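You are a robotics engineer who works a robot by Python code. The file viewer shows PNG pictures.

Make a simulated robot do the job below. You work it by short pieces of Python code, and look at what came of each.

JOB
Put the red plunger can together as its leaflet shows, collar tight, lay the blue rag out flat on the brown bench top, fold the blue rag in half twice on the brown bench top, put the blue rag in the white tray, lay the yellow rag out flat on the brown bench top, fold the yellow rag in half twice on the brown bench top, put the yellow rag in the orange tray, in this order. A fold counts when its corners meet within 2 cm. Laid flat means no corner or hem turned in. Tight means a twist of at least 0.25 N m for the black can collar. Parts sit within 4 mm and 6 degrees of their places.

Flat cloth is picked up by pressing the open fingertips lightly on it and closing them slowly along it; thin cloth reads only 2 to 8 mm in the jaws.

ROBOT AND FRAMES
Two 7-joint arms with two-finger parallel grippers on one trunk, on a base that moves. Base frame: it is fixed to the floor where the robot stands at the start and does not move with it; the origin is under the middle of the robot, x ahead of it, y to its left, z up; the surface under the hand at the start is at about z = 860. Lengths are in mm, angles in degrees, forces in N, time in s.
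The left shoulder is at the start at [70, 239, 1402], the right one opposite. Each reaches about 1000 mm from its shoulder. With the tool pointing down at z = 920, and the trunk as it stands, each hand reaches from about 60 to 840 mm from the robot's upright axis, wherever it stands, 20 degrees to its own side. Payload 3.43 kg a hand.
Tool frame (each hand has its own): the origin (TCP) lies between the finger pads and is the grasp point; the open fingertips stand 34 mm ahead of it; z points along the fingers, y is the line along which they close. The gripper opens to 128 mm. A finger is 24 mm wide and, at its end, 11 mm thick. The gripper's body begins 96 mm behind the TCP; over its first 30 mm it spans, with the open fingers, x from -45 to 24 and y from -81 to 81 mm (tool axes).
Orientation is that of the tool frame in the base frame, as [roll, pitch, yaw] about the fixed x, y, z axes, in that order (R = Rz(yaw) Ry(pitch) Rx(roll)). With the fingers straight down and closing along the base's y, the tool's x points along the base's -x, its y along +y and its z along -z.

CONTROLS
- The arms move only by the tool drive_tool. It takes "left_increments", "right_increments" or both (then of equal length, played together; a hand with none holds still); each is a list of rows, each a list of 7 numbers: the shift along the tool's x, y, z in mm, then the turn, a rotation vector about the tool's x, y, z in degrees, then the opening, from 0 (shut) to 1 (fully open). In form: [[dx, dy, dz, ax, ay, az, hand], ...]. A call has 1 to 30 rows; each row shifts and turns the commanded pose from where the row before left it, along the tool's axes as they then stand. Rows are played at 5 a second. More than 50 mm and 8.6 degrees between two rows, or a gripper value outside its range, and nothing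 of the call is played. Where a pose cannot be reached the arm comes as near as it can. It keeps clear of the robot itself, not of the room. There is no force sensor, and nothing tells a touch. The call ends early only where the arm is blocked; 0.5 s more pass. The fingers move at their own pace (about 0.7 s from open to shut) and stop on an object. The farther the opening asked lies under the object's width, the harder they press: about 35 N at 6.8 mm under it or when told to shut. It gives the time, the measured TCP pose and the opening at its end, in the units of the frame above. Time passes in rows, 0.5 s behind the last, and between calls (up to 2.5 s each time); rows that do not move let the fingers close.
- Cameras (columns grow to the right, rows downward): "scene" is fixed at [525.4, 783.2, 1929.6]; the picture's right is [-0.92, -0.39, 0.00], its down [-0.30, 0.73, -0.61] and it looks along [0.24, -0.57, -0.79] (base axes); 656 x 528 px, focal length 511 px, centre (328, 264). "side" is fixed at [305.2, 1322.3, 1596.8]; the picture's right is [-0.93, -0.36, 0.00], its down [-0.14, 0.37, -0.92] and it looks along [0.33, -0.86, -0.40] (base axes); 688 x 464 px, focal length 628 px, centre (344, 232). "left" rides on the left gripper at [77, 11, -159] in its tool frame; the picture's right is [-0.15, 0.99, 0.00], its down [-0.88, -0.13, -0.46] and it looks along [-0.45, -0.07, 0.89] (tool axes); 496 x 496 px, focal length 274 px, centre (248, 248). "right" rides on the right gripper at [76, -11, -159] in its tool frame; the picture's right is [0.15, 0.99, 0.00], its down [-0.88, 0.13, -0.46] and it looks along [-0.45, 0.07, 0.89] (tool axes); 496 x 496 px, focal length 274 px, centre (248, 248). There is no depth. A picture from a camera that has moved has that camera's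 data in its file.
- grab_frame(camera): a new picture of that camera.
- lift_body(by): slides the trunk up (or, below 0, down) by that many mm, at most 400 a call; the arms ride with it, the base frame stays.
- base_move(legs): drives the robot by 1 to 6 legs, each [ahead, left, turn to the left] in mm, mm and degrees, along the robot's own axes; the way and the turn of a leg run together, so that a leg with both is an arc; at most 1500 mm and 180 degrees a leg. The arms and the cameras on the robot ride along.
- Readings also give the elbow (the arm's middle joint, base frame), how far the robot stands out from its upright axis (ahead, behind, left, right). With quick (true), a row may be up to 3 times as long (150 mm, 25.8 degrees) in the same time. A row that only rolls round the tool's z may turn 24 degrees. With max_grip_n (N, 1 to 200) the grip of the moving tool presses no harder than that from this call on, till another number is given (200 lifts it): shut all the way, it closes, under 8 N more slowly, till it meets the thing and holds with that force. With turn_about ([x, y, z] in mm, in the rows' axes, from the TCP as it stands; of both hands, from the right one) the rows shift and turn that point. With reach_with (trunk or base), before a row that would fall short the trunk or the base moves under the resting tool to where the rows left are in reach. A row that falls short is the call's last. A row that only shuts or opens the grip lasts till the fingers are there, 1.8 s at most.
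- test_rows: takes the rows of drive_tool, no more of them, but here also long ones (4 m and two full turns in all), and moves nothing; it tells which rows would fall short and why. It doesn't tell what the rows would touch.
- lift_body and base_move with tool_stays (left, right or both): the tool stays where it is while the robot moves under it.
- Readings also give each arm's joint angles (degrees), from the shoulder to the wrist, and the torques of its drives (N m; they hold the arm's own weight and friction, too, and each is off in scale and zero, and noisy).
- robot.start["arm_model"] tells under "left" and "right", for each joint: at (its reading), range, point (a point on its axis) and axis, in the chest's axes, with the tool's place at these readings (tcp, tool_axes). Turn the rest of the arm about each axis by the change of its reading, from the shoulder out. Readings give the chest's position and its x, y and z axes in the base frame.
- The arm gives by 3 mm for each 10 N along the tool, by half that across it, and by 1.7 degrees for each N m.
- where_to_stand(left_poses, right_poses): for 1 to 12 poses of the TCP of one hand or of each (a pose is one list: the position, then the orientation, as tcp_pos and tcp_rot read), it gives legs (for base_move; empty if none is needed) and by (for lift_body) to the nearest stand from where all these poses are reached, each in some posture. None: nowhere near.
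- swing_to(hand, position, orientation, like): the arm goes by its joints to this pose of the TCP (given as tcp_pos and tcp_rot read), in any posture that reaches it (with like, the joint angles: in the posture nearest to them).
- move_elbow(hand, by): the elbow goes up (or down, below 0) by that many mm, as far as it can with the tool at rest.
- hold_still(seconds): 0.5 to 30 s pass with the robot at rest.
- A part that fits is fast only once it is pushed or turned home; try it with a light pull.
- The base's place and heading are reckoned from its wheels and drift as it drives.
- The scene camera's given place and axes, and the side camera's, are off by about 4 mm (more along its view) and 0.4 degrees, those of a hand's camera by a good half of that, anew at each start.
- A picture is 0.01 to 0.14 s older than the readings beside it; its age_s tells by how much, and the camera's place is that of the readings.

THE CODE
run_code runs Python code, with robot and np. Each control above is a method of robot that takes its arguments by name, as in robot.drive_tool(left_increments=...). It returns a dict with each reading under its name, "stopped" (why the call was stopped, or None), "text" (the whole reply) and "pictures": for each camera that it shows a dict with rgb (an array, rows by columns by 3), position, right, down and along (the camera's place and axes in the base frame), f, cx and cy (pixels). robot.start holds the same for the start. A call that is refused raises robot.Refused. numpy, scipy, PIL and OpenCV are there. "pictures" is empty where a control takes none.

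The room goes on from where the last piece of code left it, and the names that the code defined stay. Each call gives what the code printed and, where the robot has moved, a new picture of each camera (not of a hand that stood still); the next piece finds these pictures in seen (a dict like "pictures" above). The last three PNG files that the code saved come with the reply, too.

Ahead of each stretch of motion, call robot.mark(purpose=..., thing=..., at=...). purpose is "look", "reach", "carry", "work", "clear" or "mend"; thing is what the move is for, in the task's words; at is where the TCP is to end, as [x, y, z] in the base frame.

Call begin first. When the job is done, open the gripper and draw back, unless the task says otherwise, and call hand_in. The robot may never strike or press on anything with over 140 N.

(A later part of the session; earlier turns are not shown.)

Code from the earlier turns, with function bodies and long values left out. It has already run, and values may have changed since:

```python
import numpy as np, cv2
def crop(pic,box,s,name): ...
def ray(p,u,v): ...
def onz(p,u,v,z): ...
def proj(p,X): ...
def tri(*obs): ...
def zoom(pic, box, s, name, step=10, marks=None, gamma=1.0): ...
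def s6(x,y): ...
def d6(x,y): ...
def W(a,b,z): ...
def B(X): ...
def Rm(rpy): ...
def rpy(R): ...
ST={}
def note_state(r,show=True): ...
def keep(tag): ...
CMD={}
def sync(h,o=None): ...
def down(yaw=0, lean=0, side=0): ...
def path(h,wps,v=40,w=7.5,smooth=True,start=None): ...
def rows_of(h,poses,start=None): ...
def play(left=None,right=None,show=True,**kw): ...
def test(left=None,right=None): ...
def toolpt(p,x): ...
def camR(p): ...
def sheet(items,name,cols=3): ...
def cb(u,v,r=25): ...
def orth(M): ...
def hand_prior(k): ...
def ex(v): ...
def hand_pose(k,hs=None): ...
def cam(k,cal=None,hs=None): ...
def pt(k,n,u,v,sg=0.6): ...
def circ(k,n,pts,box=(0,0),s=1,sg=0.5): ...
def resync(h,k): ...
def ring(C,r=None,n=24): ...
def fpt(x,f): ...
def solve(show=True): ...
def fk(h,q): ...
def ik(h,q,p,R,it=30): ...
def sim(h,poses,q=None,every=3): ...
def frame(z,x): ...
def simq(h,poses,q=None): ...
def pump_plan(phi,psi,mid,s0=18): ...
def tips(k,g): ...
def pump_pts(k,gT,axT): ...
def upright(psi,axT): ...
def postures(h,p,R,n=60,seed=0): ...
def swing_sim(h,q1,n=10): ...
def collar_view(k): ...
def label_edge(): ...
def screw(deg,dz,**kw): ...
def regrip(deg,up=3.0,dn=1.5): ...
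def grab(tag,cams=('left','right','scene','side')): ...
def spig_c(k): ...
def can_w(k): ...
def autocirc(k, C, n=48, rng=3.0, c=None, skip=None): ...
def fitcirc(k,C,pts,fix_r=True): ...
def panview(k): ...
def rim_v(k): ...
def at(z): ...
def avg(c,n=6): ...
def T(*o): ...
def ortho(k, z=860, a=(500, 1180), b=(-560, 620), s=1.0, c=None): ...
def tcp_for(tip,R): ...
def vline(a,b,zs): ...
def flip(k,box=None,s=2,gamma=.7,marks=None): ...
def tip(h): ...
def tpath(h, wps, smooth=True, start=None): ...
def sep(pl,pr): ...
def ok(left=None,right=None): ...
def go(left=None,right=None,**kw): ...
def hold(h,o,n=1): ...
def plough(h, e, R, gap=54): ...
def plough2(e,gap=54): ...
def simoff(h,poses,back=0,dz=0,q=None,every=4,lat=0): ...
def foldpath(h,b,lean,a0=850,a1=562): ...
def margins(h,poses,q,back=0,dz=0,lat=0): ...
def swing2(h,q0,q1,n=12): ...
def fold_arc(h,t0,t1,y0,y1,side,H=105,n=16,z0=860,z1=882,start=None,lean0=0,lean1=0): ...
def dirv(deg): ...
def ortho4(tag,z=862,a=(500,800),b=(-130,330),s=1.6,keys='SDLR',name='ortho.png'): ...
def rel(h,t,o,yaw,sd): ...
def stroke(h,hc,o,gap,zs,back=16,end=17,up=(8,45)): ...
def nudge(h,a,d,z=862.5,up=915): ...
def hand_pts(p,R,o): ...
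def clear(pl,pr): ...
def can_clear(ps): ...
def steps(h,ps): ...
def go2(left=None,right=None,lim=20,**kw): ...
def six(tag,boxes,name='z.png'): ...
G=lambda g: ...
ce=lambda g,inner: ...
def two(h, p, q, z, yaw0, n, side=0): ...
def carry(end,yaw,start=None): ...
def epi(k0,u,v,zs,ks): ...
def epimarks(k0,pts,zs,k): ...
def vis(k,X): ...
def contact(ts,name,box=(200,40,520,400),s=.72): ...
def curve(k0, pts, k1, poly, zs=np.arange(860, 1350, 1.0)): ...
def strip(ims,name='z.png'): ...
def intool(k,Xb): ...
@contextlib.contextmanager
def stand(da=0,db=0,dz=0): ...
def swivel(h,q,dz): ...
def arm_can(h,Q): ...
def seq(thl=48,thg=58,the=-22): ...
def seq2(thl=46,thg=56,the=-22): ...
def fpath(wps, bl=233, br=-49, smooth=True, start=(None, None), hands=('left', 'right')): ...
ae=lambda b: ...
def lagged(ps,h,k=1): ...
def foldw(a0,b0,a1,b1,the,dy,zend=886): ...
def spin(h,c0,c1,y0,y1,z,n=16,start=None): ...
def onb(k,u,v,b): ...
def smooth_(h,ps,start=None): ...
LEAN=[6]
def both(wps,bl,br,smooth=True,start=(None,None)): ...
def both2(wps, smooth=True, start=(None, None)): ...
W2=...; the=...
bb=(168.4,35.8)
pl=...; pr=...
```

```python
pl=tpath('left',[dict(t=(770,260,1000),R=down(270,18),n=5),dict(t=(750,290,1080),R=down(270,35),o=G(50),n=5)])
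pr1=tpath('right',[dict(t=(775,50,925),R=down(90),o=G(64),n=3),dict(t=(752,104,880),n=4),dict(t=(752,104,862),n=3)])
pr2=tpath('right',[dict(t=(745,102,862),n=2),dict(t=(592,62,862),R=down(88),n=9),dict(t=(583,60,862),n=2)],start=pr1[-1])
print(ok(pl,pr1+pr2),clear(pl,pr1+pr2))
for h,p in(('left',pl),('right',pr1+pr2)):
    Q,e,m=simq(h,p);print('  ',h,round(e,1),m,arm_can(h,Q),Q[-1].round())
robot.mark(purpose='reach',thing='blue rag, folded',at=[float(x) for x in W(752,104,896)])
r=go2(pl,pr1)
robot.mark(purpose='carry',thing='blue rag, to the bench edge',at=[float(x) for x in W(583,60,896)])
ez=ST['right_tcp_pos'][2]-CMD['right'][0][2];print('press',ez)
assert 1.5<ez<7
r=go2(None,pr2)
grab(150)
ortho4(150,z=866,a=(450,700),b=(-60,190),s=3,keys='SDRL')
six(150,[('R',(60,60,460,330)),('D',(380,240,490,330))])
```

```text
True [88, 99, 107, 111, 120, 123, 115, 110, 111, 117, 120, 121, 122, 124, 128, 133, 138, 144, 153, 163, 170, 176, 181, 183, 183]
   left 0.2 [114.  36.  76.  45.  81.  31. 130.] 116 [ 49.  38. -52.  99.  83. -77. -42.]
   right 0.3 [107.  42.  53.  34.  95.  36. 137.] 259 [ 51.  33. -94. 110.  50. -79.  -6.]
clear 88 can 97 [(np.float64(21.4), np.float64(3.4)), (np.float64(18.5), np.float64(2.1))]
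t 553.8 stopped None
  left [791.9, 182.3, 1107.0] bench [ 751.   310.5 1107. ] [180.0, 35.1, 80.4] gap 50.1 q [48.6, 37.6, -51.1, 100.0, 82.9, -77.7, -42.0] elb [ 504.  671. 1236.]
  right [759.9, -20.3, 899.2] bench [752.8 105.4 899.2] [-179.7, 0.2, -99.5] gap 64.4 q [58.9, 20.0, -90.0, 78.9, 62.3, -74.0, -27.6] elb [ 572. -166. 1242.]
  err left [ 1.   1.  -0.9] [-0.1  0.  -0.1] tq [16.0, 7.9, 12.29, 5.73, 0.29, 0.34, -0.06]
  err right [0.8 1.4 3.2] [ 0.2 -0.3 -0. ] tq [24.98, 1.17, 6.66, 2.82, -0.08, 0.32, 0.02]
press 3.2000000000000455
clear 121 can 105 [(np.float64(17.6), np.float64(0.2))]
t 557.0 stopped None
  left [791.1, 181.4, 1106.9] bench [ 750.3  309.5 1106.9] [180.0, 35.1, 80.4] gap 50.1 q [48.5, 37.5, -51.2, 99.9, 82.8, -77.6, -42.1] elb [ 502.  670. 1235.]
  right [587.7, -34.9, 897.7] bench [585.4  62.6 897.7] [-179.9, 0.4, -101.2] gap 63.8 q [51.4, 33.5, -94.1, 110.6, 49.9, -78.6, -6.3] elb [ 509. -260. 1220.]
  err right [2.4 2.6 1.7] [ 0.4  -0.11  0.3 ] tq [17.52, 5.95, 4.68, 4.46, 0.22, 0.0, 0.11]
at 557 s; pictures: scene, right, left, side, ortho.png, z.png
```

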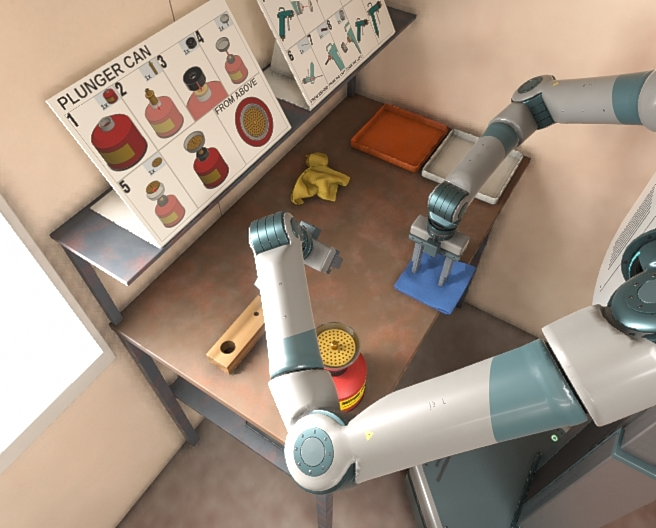

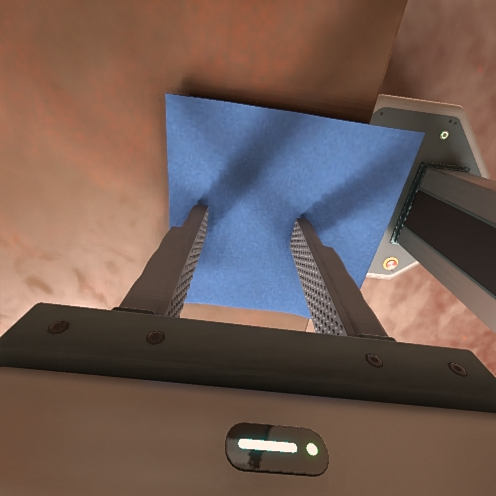

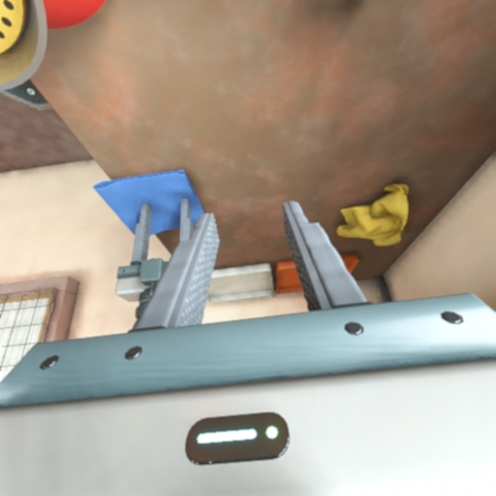

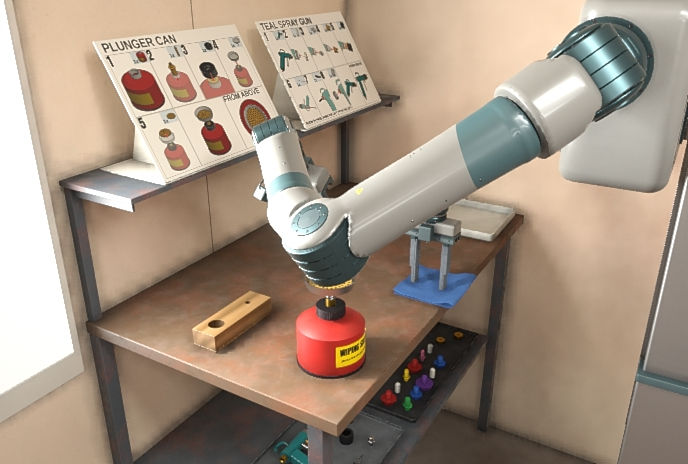

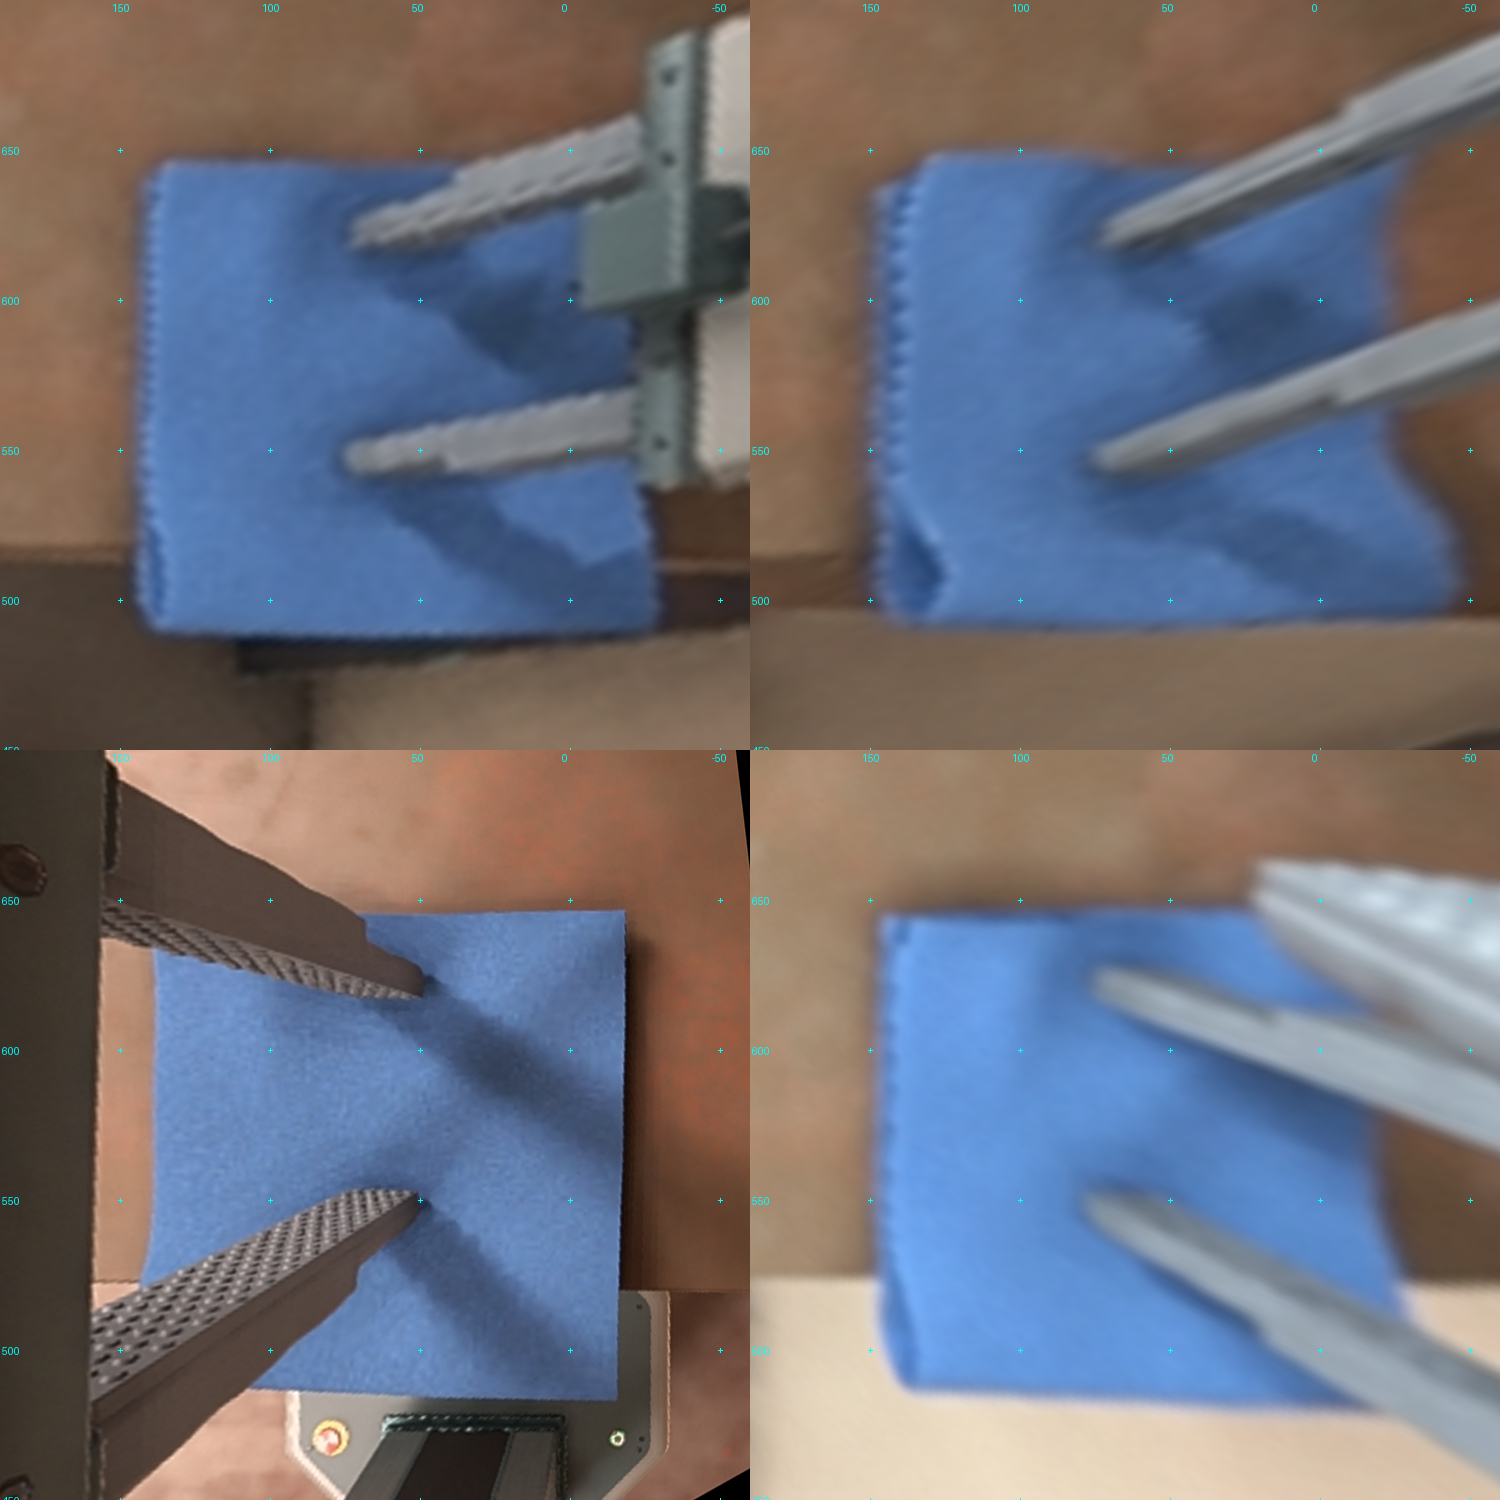

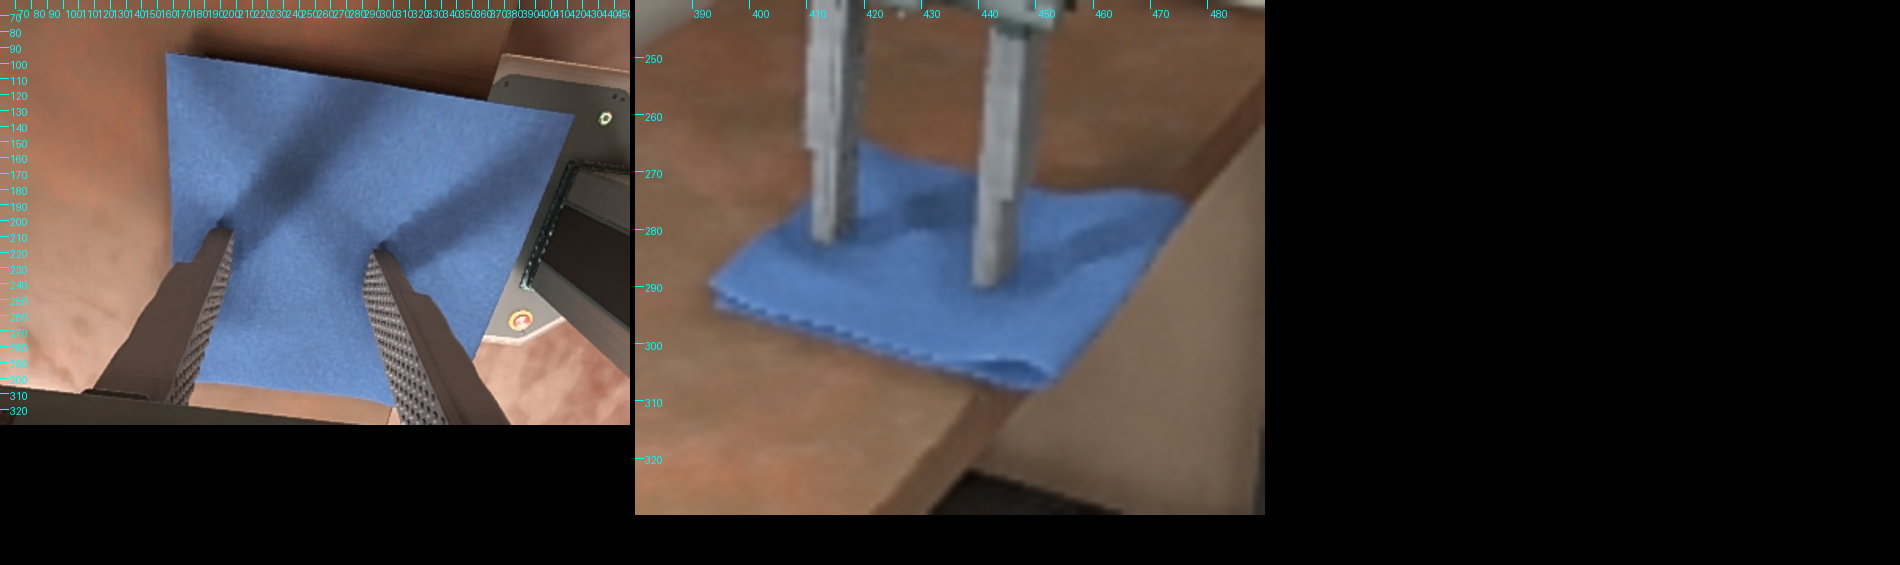

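```python
LEAN[0]=0
p0=tpath('right',[dict(t=(582,61,890),n=2),dict(t=(545,63,918),R=down(89,0,22),n=3)],smooth=False)
_,p1=fpath([('l',477,890,66,50,4),('l',477,835,66,54,3),('l',511,826,64,54,3),('l',512,846,50,54,2),('l',514,868,36,54,3),('l',515,869,18,54,2),('l',516,869,0,54,3)],172,63,start=(None,p0[-1]),smooth=False)
pr=lagged(smooth_('right',p0+p1),'right')
Q,e,m=simq('right',pr);print(len(pr),e,m,steps('right',pr))
robot.mark(purpose='reach',thing='blue rag, folded edge',at=[float(x) for x in W(489,63,890)])
r=go2(None,pr)
grab(151)
ortho4(151,z=866,a=(450,700),b=(-60,190),s=3,keys='SL')
six(151,[('R',(120,110,340,330)),('D',(380,240,490,330)),('L',(60,140,240,280))])
```

```text
27 0.26848987416635167 [100.  51.  23.  10. 112.   8. 144.] (np.float64(18.8), np.float64(7.3))
clear 182 can 105 [(np.float64(18.8), np.float64(7.3))]
t 563.3 stopped None
  left [791.1, 181.3, 1106.9] bench [ 750.3  309.4 1106.9] [180.0, 35.1, 80.4] gap 50.1 q [48.6, 37.4, -51.2, 99.7, 82.8, -77.6, -42.1] elb [ 502.  670. 1235.]
  right [494.0, -18.7, 889.5] bench [490.3  63.1 889.5] [-126.0, 0.2, -99.4] gap 6.2 q [26.8, 32.7, -111.5, 119.7, -37.6, -97.0, 17.0] elb [ 377. -257. 1115.]
  err right [ 1.4  0.1 -0.1] [0.2 0.  0.1] tq [10.13, 6.89, 2.08, 7.47, -0.89, -0.03, 0.02]
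at 563 s; pictures: scene, right, side, ortho.png, z.png
```

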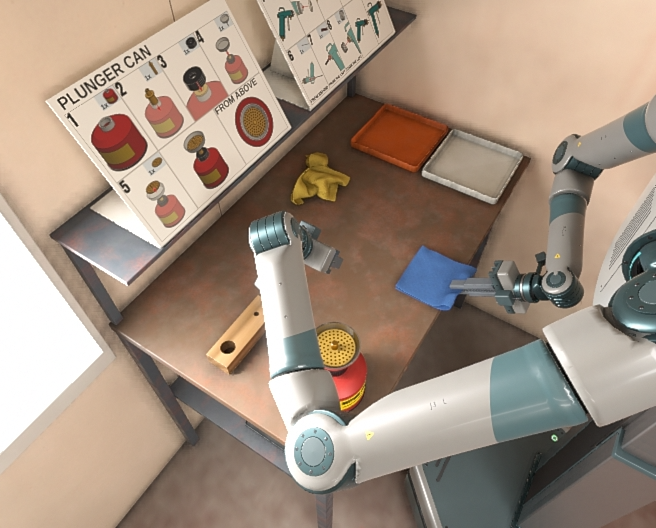

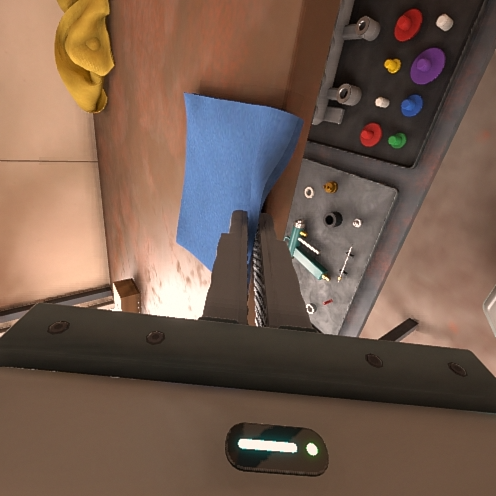

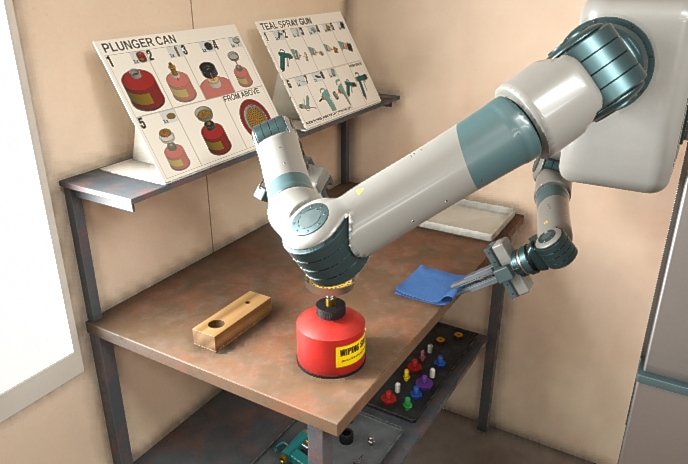

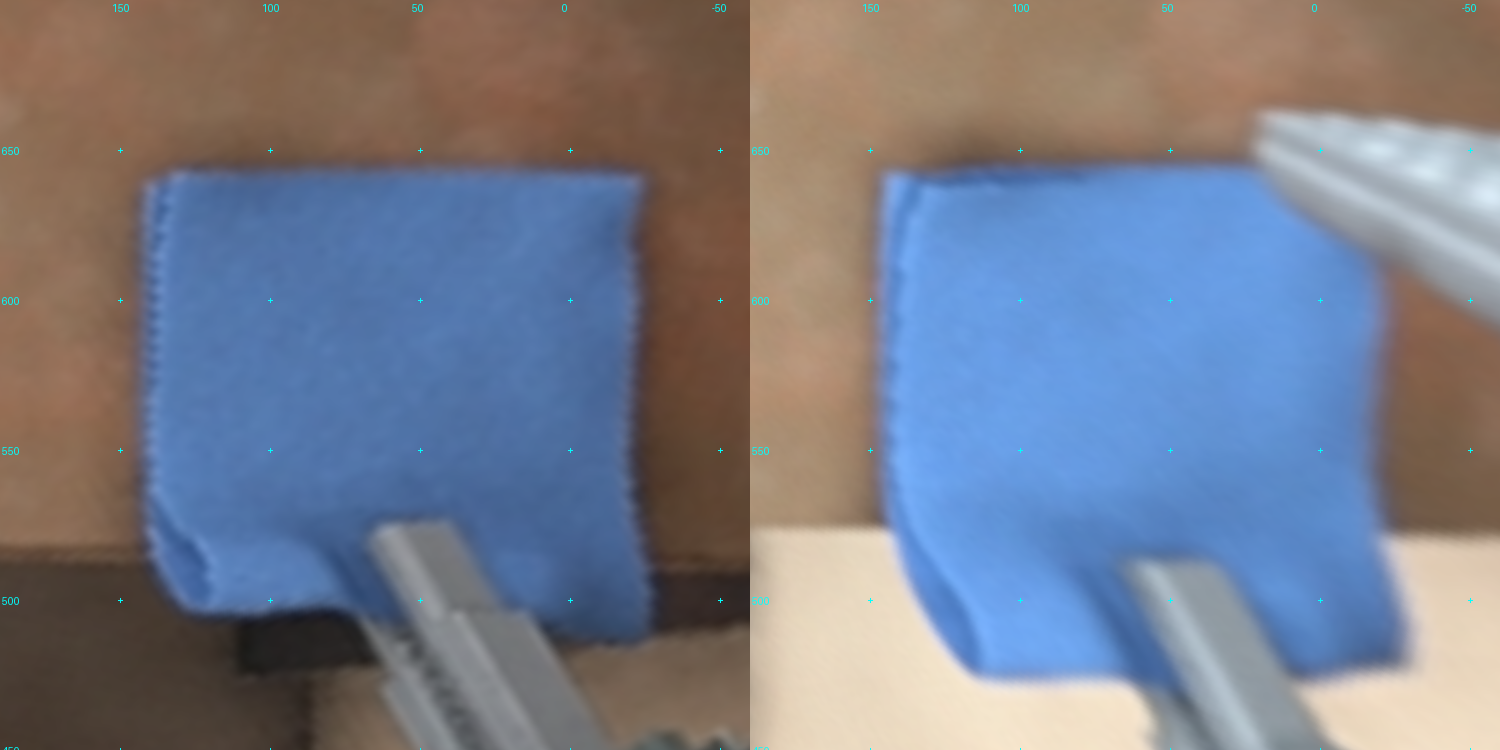

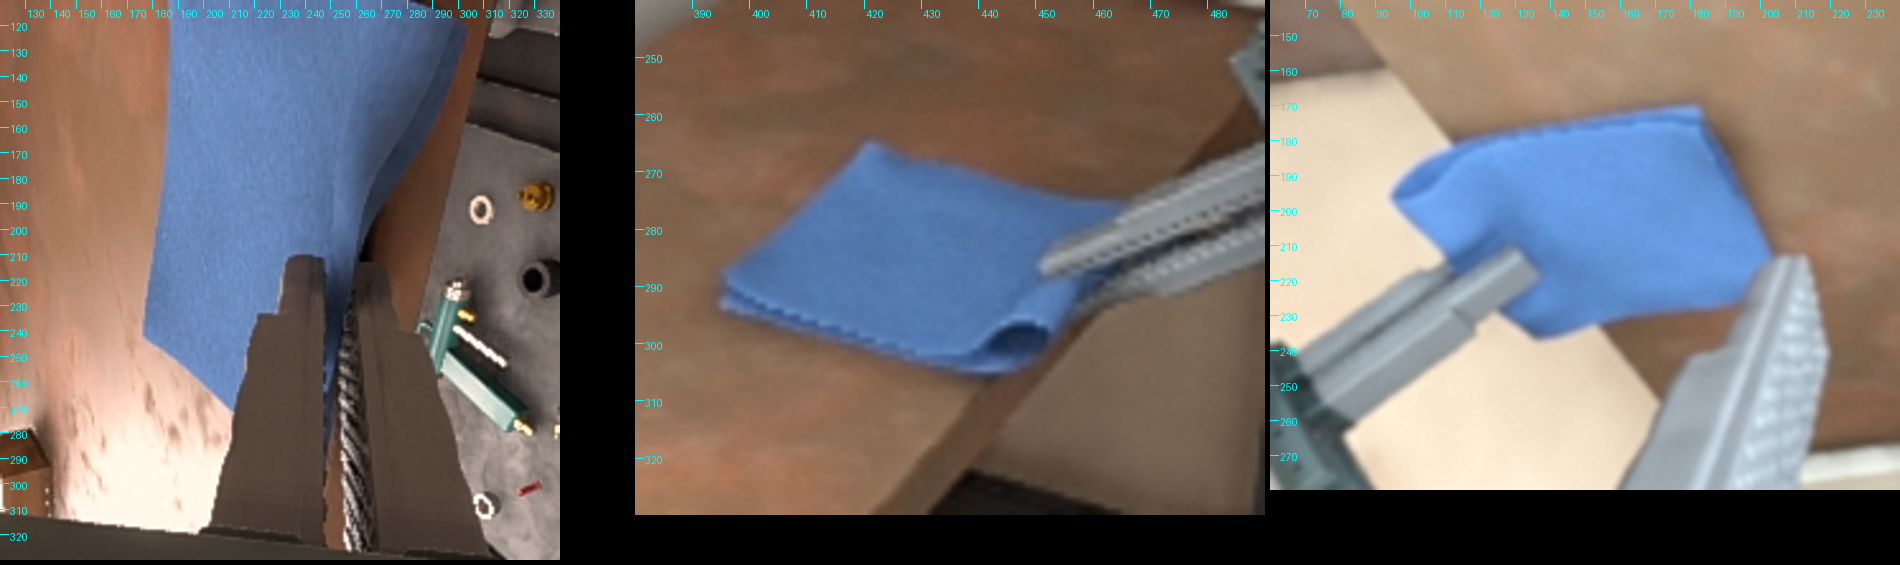

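```python
bt=-387
def rp(wps,yaw=90,lean=0,start=None,smooth=True):
    return tpath('right',[dict(t=w[:3],R=down(yaw,lean,w[3]),n=w[4],**({'o':w[5]} if len(w)>5 else {})) for w in wps],start=start,smooth=smooth)
CAR=[(540,60,905,44,3),(590,45,970,28,3),(630,0,1025,18,3),(700,-200,1040,14,6),(730,-360,1032,14,5),(735,bt,1012,14,3)]
LAYT=[(733,bt,998,14,2),(720,bt,986,16,2),(695,bt,971,22,2),(660,bt,938,31,3),(625,bt,899,41,3),(607,bt,879,46,2)]
p1=rp(CAR);p2=rp(LAYT,start=p1[-1]);p3=rp([(575,bt,890,46,3),(560,bt,930,40,3)],start=p2[-1])
print(ok(None,p1+p2+p3),steps('right',p1+p2))
sim('right',p1+p2+p3,every=3)
ortho('S151',z=882,a=(500,1060),b=(-560,-200),s=2.2).save('z.png')
```

```text
True (np.float64(35.5), np.float64(5.3))
0 tcp [494.  62. 896.] q [  28.   33. -111.  121.  -35.  -97.   16.] elb [ 384. -257. 1120.] wr [ 307.   62. 1040.] e 0.0
3 tcp [526.  58. 941.] q [  35.   36. -103.  131.  -14.  -97.    9.] elb [ 422. -275. 1153.] wr [ 370.   58. 1119.] e 0.0
6 tcp [ 582.   38. 1010.] q [ 47.  40. -90. 135.  21. -95.   1.] elb [ 473. -301. 1220.] wr [ 477.   38. 1221.] e 0.0
9 tcp [ 626.  -17. 1059.] q [ 56.  48. -82. 132.  44. -90.  -8.] elb [ 478. -346. 1286.] wr [ 554.  -17. 1284.] e 0.0
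12 tcp [ 662. -117. 1066.] q [ 58.  60. -79. 125.  53. -79. -24.] elb [ 426. -405. 1335.] wr [ 598. -117. 1294.] e 0.0
15 tcp [ 695. -216. 1072.] q [ 60.  68. -78. 114.  63. -71. -41.] elb [ 388. -434. 1367.] wr [ 638. -216. 1301.] e 0.0
18 tcp [ 713. -312. 1067.] q [ 60.  72. -77. 103.  70. -64. -57.] elb [ 359. -448. 1384.] wr [ 656. -312. 1296.] e 0.0
21 tcp [ 724. -374. 1055.] q [ 59.  73. -77.  93.  75. -60. -68.] elb [ 353. -450. 1384.] wr [ 667. -374. 1284.] e 0.2
24 tcp [ 726. -387. 1042.] q [ 58.  73. -78.  89.  76. -59. -71.] elb [ 355. -449. 1380.] wr [ 669. -387. 1270.] e 0.0
27 tcp [ 714. -387. 1022.] q [ 56.  74. -79.  91.  74. -54. -69.] elb [ 345. -452. 1378.] wr [ 651. -387. 1249.] e 0.0
30 tcp [ 676. -387.  997.] q [ 48.  79. -81.  99.  63. -39. -59.] elb [ 303. -464. 1388.] wr [ 582. -387. 1213.] e 0.0
33 tcp [ 636. -387.  960.] q [ 36.  82. -80. 102.  33. -23. -33.] elb [ 274. -469. 1388.] wr [ 508. -387. 1159.] e 0.0
36 tcp [ 598. -387.  919.] q [  1.  80. -54. 101. -19. -19.  11.] elb [ 238. -466. 1354.] wr [ 439. -387. 1094.] e 0.0
39 tcp [ 577. -387.  904.] q [-13.  77. -43.  99. -38. -20.  26.] elb [ 214. -461. 1336.] wr [ 408. -387. 1068.] e 0.2
42 tcp [ 548. -387.  921.] q [-20.  81. -40. 104. -42. -23.  32.] elb [ 211. -469. 1368.] wr [ 382. -387. 1088.] e 0.3
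45 tcp [ 538. -387.  956.] q [-19.  89. -43. 111. -30. -24.  27.] elb [ 231. -477. 1423.] wr [ 386. -387. 1137.] e 0.2
at 563 s; pictures: scene, side, z.png
```

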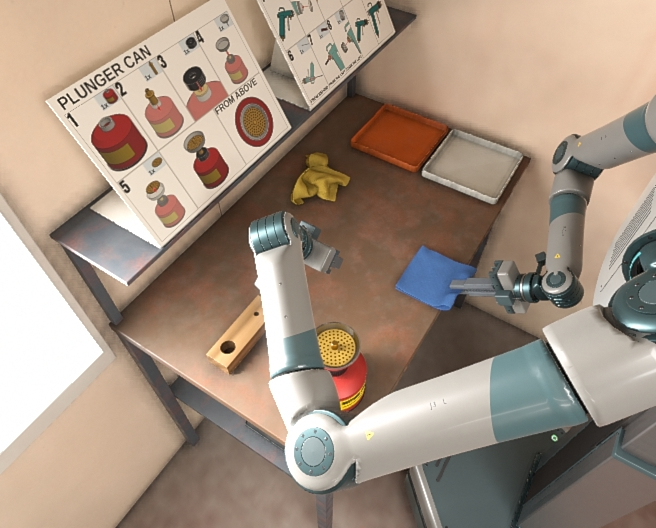

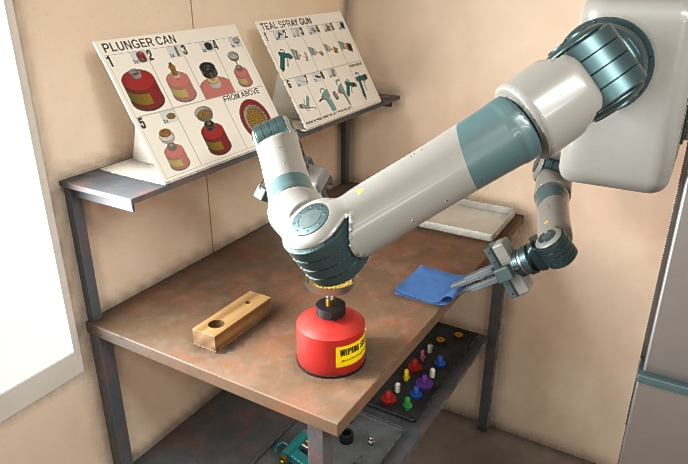

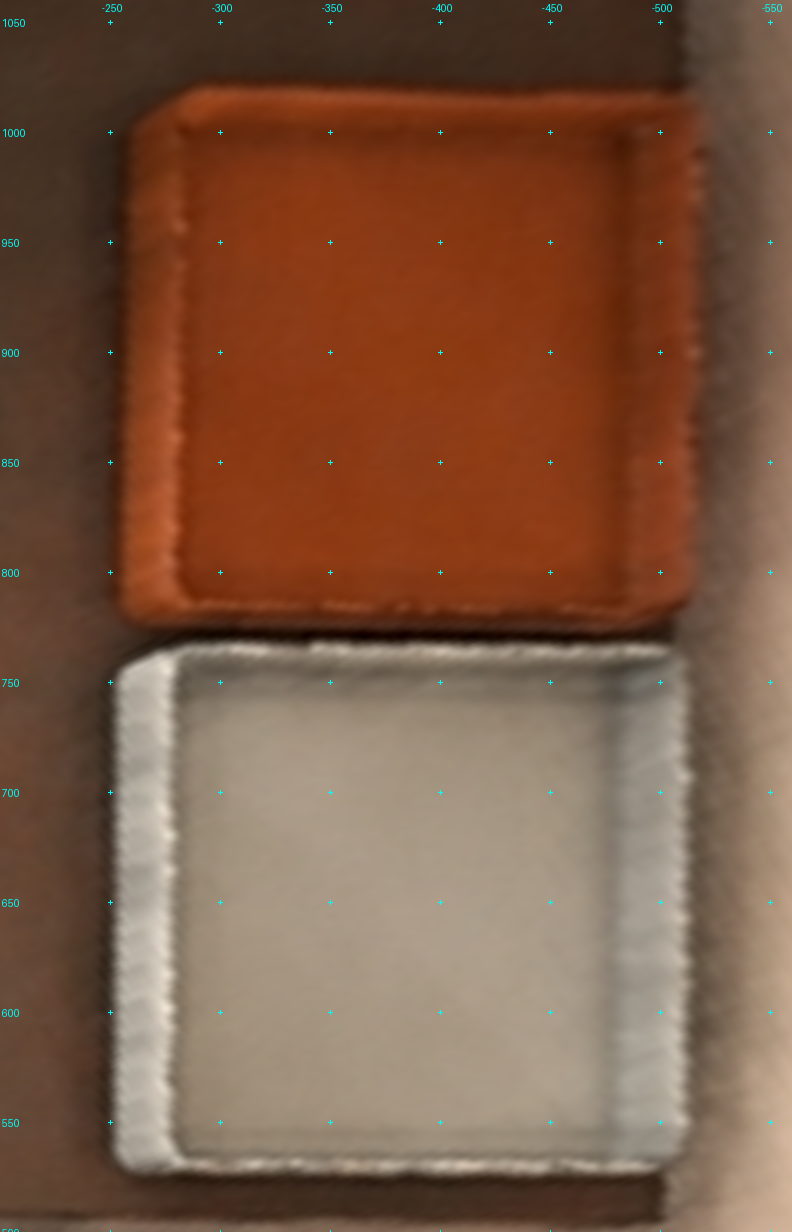

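```python
for uv in[(78,279),(50,380),(0,283),(52,291)]: print('L',uv,onb('L151',*uv,-544))
for uv in[(656,172),(594,300),(620,230)]: print('S',uv,onb('S151',*uv,-544))
six(151,[('L',(0,250,130,400)),('S',(560,150,656,330))])
allp=p1+p2+p3
for i0,dz in[(0,-25),(8,-60),(8,-100),(22,-100),(22,-160),(22,-220)]:
    q=np.array(ST['right_joint angles']) if i0==0 else simq('right',allp[:i0])[0][-1]
    q2=swivel('right',q,dz)
    Q,e,m=simq('right',allp[i0:],q2);eb=np.array([B(fk('right',x)[2][3]) for x in Q])
    print(i0,dz,round(e,1),m,'elb bmin',eb[:,1].min().round(),'q6 max',Q[:,5].max().round(),'end',eb[-8].round(),Q[-8].round())
for yaw,lean in[(90,-6),(84,-4),(80,0)]:
    a1=rp(CAR[:3])+rp(CAR[3:],yaw,lean,start=rp(CAR[:3])[-1]);a2=rp(LAYT,yaw,lean,start=a1[-1]);a3=rp([(575,bt,890,46,3),(570,bt+20,920,40,3)],yaw,lean,start=a2[-1])
    Q,e,m=simq('right',a1+a2+a3);eb=np.array([B(fk('right',x)[2][3]) for x in Q])
    print(yaw,lean,round(e,1),m,'elb bmin',eb[:,1].min().round(),'q6 max',Q[:,5].max().round(),'end',eb[-8].round(),Q[-8].round())
```

```text
L (78, 279) [ -58.  -544.   694.8]
L (50, 380) [ -80. -544. 1085.]
L (0, 283) [-430.1 -544.   664.3]
L (52, 291) [-165.9 -544.   735.2]
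S (656, 172) [ 180.7 -544.   947.6]
S (594, 300) [ 112.4 -544.   353.1]
S (620, 230) [ 173.4 -544.   706.2]
0 -25 0.2 [14. 58. 64.  8. 98. 10. 95.] elb bmin -462.0 q6 max -15.0 end [ 146. -428. 1270.] [-30.  63. -10.  99.  11. -15. -37.]
8 -60 0.2 [11. 64. 82. 10. 93. 15. 98.] elb bmin -472.0 q6 max -15.0 end [ 174. -445. 1298.] [-26.  69. -20.  99. -13. -15.  -7.]
8 -100 0.2 [15. 60. 94. 10. 99.  9. 95.] elb bmin -459.0 q6 max -15.0 end [ 140. -423. 1262.] [-31.  62.  -8.  99.  17. -16. -45.]
22 -100 0.3 [ 17.  75. 120.  33. 101.  37.  93.] elb bmin -452.0 q6 max -16.0 end [ 129. -414. 1249.] [-31.  59.  -4.  99.  26. -17. -56.]
22 -160 0.2 [ 28.  65. 124.  33. 111.  26.  74.] elb bmin -396.0 q6 max -30.0 end [  93. -339. 1167.] [-29.  42.  13.  99.  51. -31. -98.]
22 -220 0.2 [ 40.  46. 112.  33. 110.  15.  50.] elb bmin -332.0 q6 max -50.0 end [ 111. -236. 1086.] [ -20.   24.   31.   99.   52.  -50. -122.]
90 -6 0.2 [ 70.  56.  36.   9.  97.  18. 107.] elb bmin -474.0 q6 max -28.0 end [ 245. -462. 1343.] [  8.  78. -67. 101. -36. -30.  24.]
84 -4 0.3 [ 74.  56.  36.   9.  96.  18. 113.] elb bmin -473.0 q6 max -32.0 end [ 251. -461. 1341.] [ 11.  78. -71. 103. -31. -34.  25.]
80 0 0.3 [ 71.  56.  36.   9.  92.  18. 114.] elb bmin -473.0 q6 max -31.0 end [ 247. -461. 1339.] [  9.  78. -68. 103. -30. -34.  29.]
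at 563 s; pictures: z.png
```

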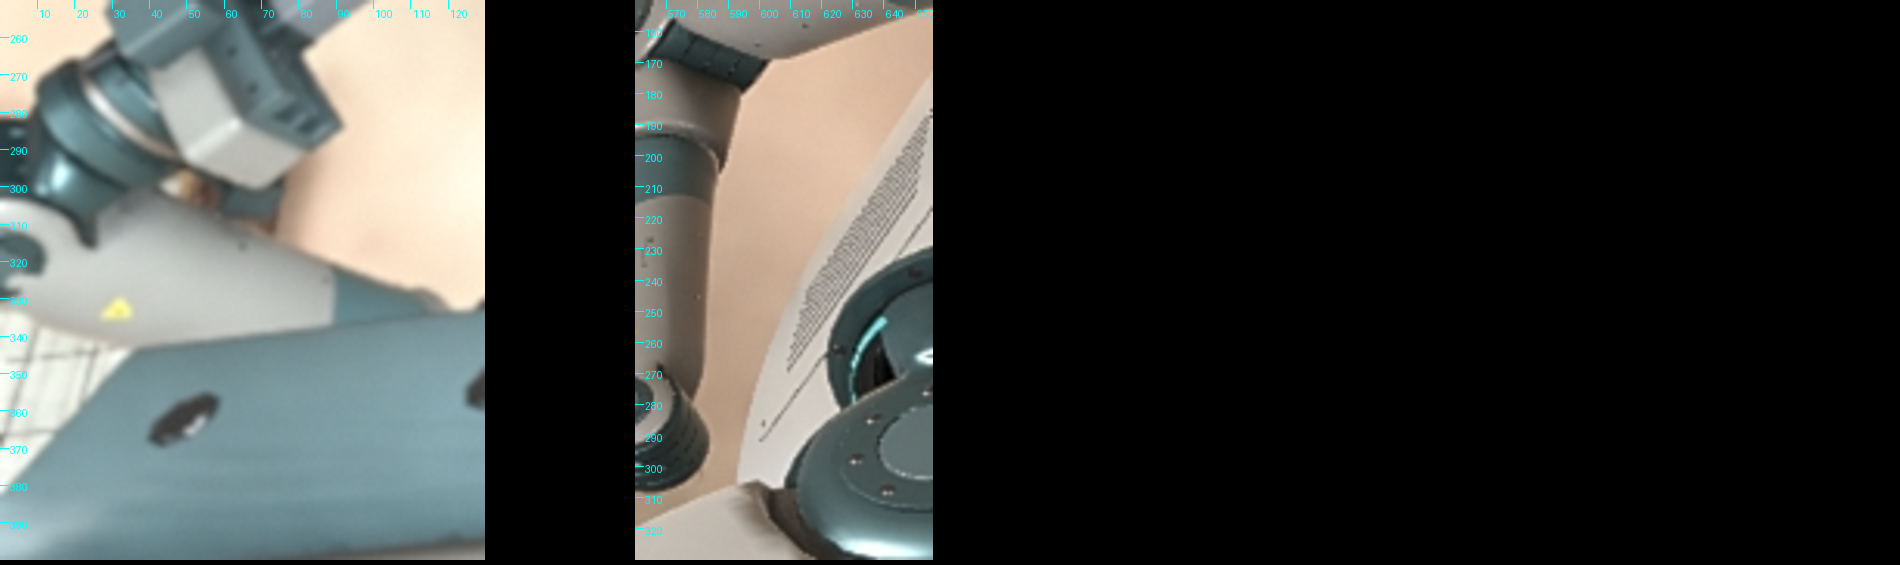

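```python
for i0,dz in[(9,-120),(9,-150),(9,-180),(12,-150),(12,-180),(12,-210),(15,-180),(15,-210),(15,-240)]:
    q=simq('right',allp[:i0])[0][-1]
    q2=swivel('right',q,dz)
    Q,e,m=simq('right',allp[i0:],q2);eb=np.array([B(fk('right',x)[2][3]) for x in Q])
    print(i0,dz,'from',B(fk('right',q)[2][3]).round(),'to',eb[0].round(),round(e,1),m,'elb bmin',eb[:,1].min().round(),'q6 max',Q[:,5].max().round(),'end',eb[-8].round(),Q[-8].round(),'maxstep',np.abs(np.diff(Q,axis=0)).max().round())
```

```text
9 -120 from [ 485. -327. 1266.] to [ 408. -296. 1161.] 0.3 [ 17.  61. 100.  12. 102.   8.  93.] elb bmin -450.0 q6 max -17.0 end [ 126. -410. 1245.] [-31.  58.  -3.  99.  28. -17. -60.] maxstep 7.0
9 -150 from [ 485. -327. 1266.] to [ 389. -269. 1130.] 0.2 [ 27.  56. 108.  12. 110.   4.  76.] elb bmin -401.0 q6 max -28.0 end [  95. -347. 1174.] [-29.  43.  12.  99.  50. -29. -96.] maxstep 6.0
9 -180 from [ 485. -327. 1266.] to [ 377. -247. 1111.] 0.2 [ 35.  53. 113.  12. 109.   1.  58.] elb bmin -355.0 q6 max -43.0 end [  97. -274. 1113.] [ -24.   30.   24.   99.   53.  -43. -114.] maxstep 6.0
12 -150 from [ 442. -389. 1320.] to [ 371. -342. 1182.] 0.2 [ 21.  68. 116.  19. 105.  13.  91.] elb bmin -431.0 q6 max -21.0 end [ 110. -388. 1217.] [-31.  52.   4.  99.  40. -21. -78.] maxstep 6.0
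12 -180 from [ 442. -389. 1320.] to [ 362. -311. 1149.] 0.2 [ 29.  62. 123.  19. 112.   8.  70.] elb bmin -389.0 q6 max -32.0 end [  92. -329. 1157.] [ -28.   40.   15.   99.   51.  -33. -102.] maxstep 6.0
12 -210 from [ 442. -389. 1320.] to [ 355. -270. 1115.] 0.2 [ 39.  47. 112.  19. 110.   2.  51.] elb bmin -334.0 q6 max -49.0 end [ 109. -240. 1089.] [ -21.   24.   30.   99.   52.  -49. -121.] maxstep 6.0
15 -180 from [ 399. -426. 1359.] to [ 352. -355. 1186.] 0.2 [ 27.  65. 125.  30. 110.  14.  74.] elb bmin -396.0 q6 max -30.0 end [  94. -341. 1168.] [-29.  42.  13.  99.  50. -31. -98.] maxstep 6.0
15 -210 from [ 399. -426. 1359.] to [ 352. -323. 1154.] 0.2 [ 34.  54. 118.  30. 110.   8.  59.] elb bmin -360.0 q6 max -41.0 end [  95. -283. 1119.] [ -25.   32.   23.   99.   53.  -42. -113.] maxstep 6.0
15 -240 from [ 399. -426. 1359.] to [ 358. -277. 1121.] 0.2 [ 44.  41. 107.  30. 111.   2.  44.] elb bmin -307.0 q6 max -57.0 end [ 130. -201. 1066.] [ -16.   18.   36.   99.   51.  -57. -128.] maxstep 5.0
at 563 s; pictures: none, as the robot has not moved
```

```python
robot.mark(purpose='carry',thing='blue rag, into the white tray',at=[float(x) for x in W(583,bt,903)])
r=go2(None,allp[:15])
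r=note_state(robot.move_elbow(hand='right',by=-180))
grab(152)
print(B(np.array(ST['right_tcp_pos'])-CMD['right'][0]))
six(152,[('R',(120,60,400,330)),('D',(360,150,490,290)),('S',(370,140,490,270)),('L',(130,200,300,330))])
sim('right',allp[15:],every=4)
```

```text
clear 224 can 105 [(np.float64(35.5), np.float64(5.3))]
t 567.0 stopped None
  left [791.9, 180.7, 1107.3] bench [ 751.2  308.9 1107.3] [179.9, 35.0, 80.6] gap 50.1 q [48.6, 37.5, -51.1, 99.9, 82.8, -77.7, -42.0] elb [ 502.  669. 1237.]
  right [644.7, -295.2, 1071.0] bench [ 684.6 -184.7 1071. ] [-165.5, 0.3, -99.3] gap 5.9 q [61.7, 66.4, -80.5, 118.9, 60.0, -72.0, -34.7] elb [ 394. -431. 1368.]
  err right [-1.2 -1.4 -0.7] [ 0.3  -0.17  0.2 ] tq [17.54, 11.06, 8.99, 3.0, -0.32, 0.27, 0.04]
t 569.6 stopped None
  left [791.7, 180.8, 1107.4] bench [ 751.   309.  1107.4] [179.9, 35.0, 80.6] gap 50.1 q [48.5, 37.5, -51.2, 99.8, 82.8, -77.6, -42.1] elb [ 502.  671. 1237.]
  right [644.6, -294.8, 1070.6] bench [ 684.4 -184.4 1070.6] [-165.8, 0.2, -99.2] gap 5.9 q [20.8, 46.2, -19.6, 118.5, 47.1, -101.9, -56.3] elb [ 354. -352. 1183.]
[-1.3 -1.  -1.1]
0 tcp [ 695. -216. 1072.] q [  21.   48.  -18.  114.   48. -100.  -60.] elb [ 353. -361. 1191.] wr [ 638. -216. 1301.] e 0.0
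4 tcp [ 719. -344. 1066.] q [ 20.  54. -11.  98.  54. -91. -77.] elb [ 334. -394. 1225.] wr [ 662. -344. 1295.] e 0.0
8 tcp [ 727. -387. 1045.] q [ 20.  55. -11.  90.  55. -87. -84.] elb [ 335. -396. 1228.] wr [ 670. -387. 1274.] e 0.1
12 tcp [ 714. -387. 1022.] q [ 15.  55.  -9.  91.  54. -83. -84.] elb [ 314. -397. 1220.] wr [ 651. -387. 1249.] e 0.0
16 tcp [ 662. -387.  985.] q [ -7.  55.   2. 101.  51. -64. -82.] elb [ 220. -403. 1211.] wr [ 557. -387. 1196.] e 0.0
20 tcp [ 609. -387.  932.] q [-25.  48.  11. 102.  47. -42. -88.] elb [ 129. -370. 1184.] wr [ 460. -387. 1114.] e 0.0
24 tcp [ 577. -387.  904.] q [-31.  44.  12. 100.  49. -29. -94.] elb [  90. -352. 1179.] wr [ 407. -387. 1068.] e 0.1
28 tcp [ 544. -387.  935.] q [-38.  45.  18. 107.  49. -34. -91.] elb [  61. -360. 1205.] wr [ 383. -387. 1107.] e 0.0
30 tcp [ 538. -387.  956.] q [-40.  47.  21. 111.  49. -39. -88.] elb [  59. -370. 1219.] wr [ 386. -387. 1137.] e 0.1
at 570 s; pictures: scene, right, side, z.png
```

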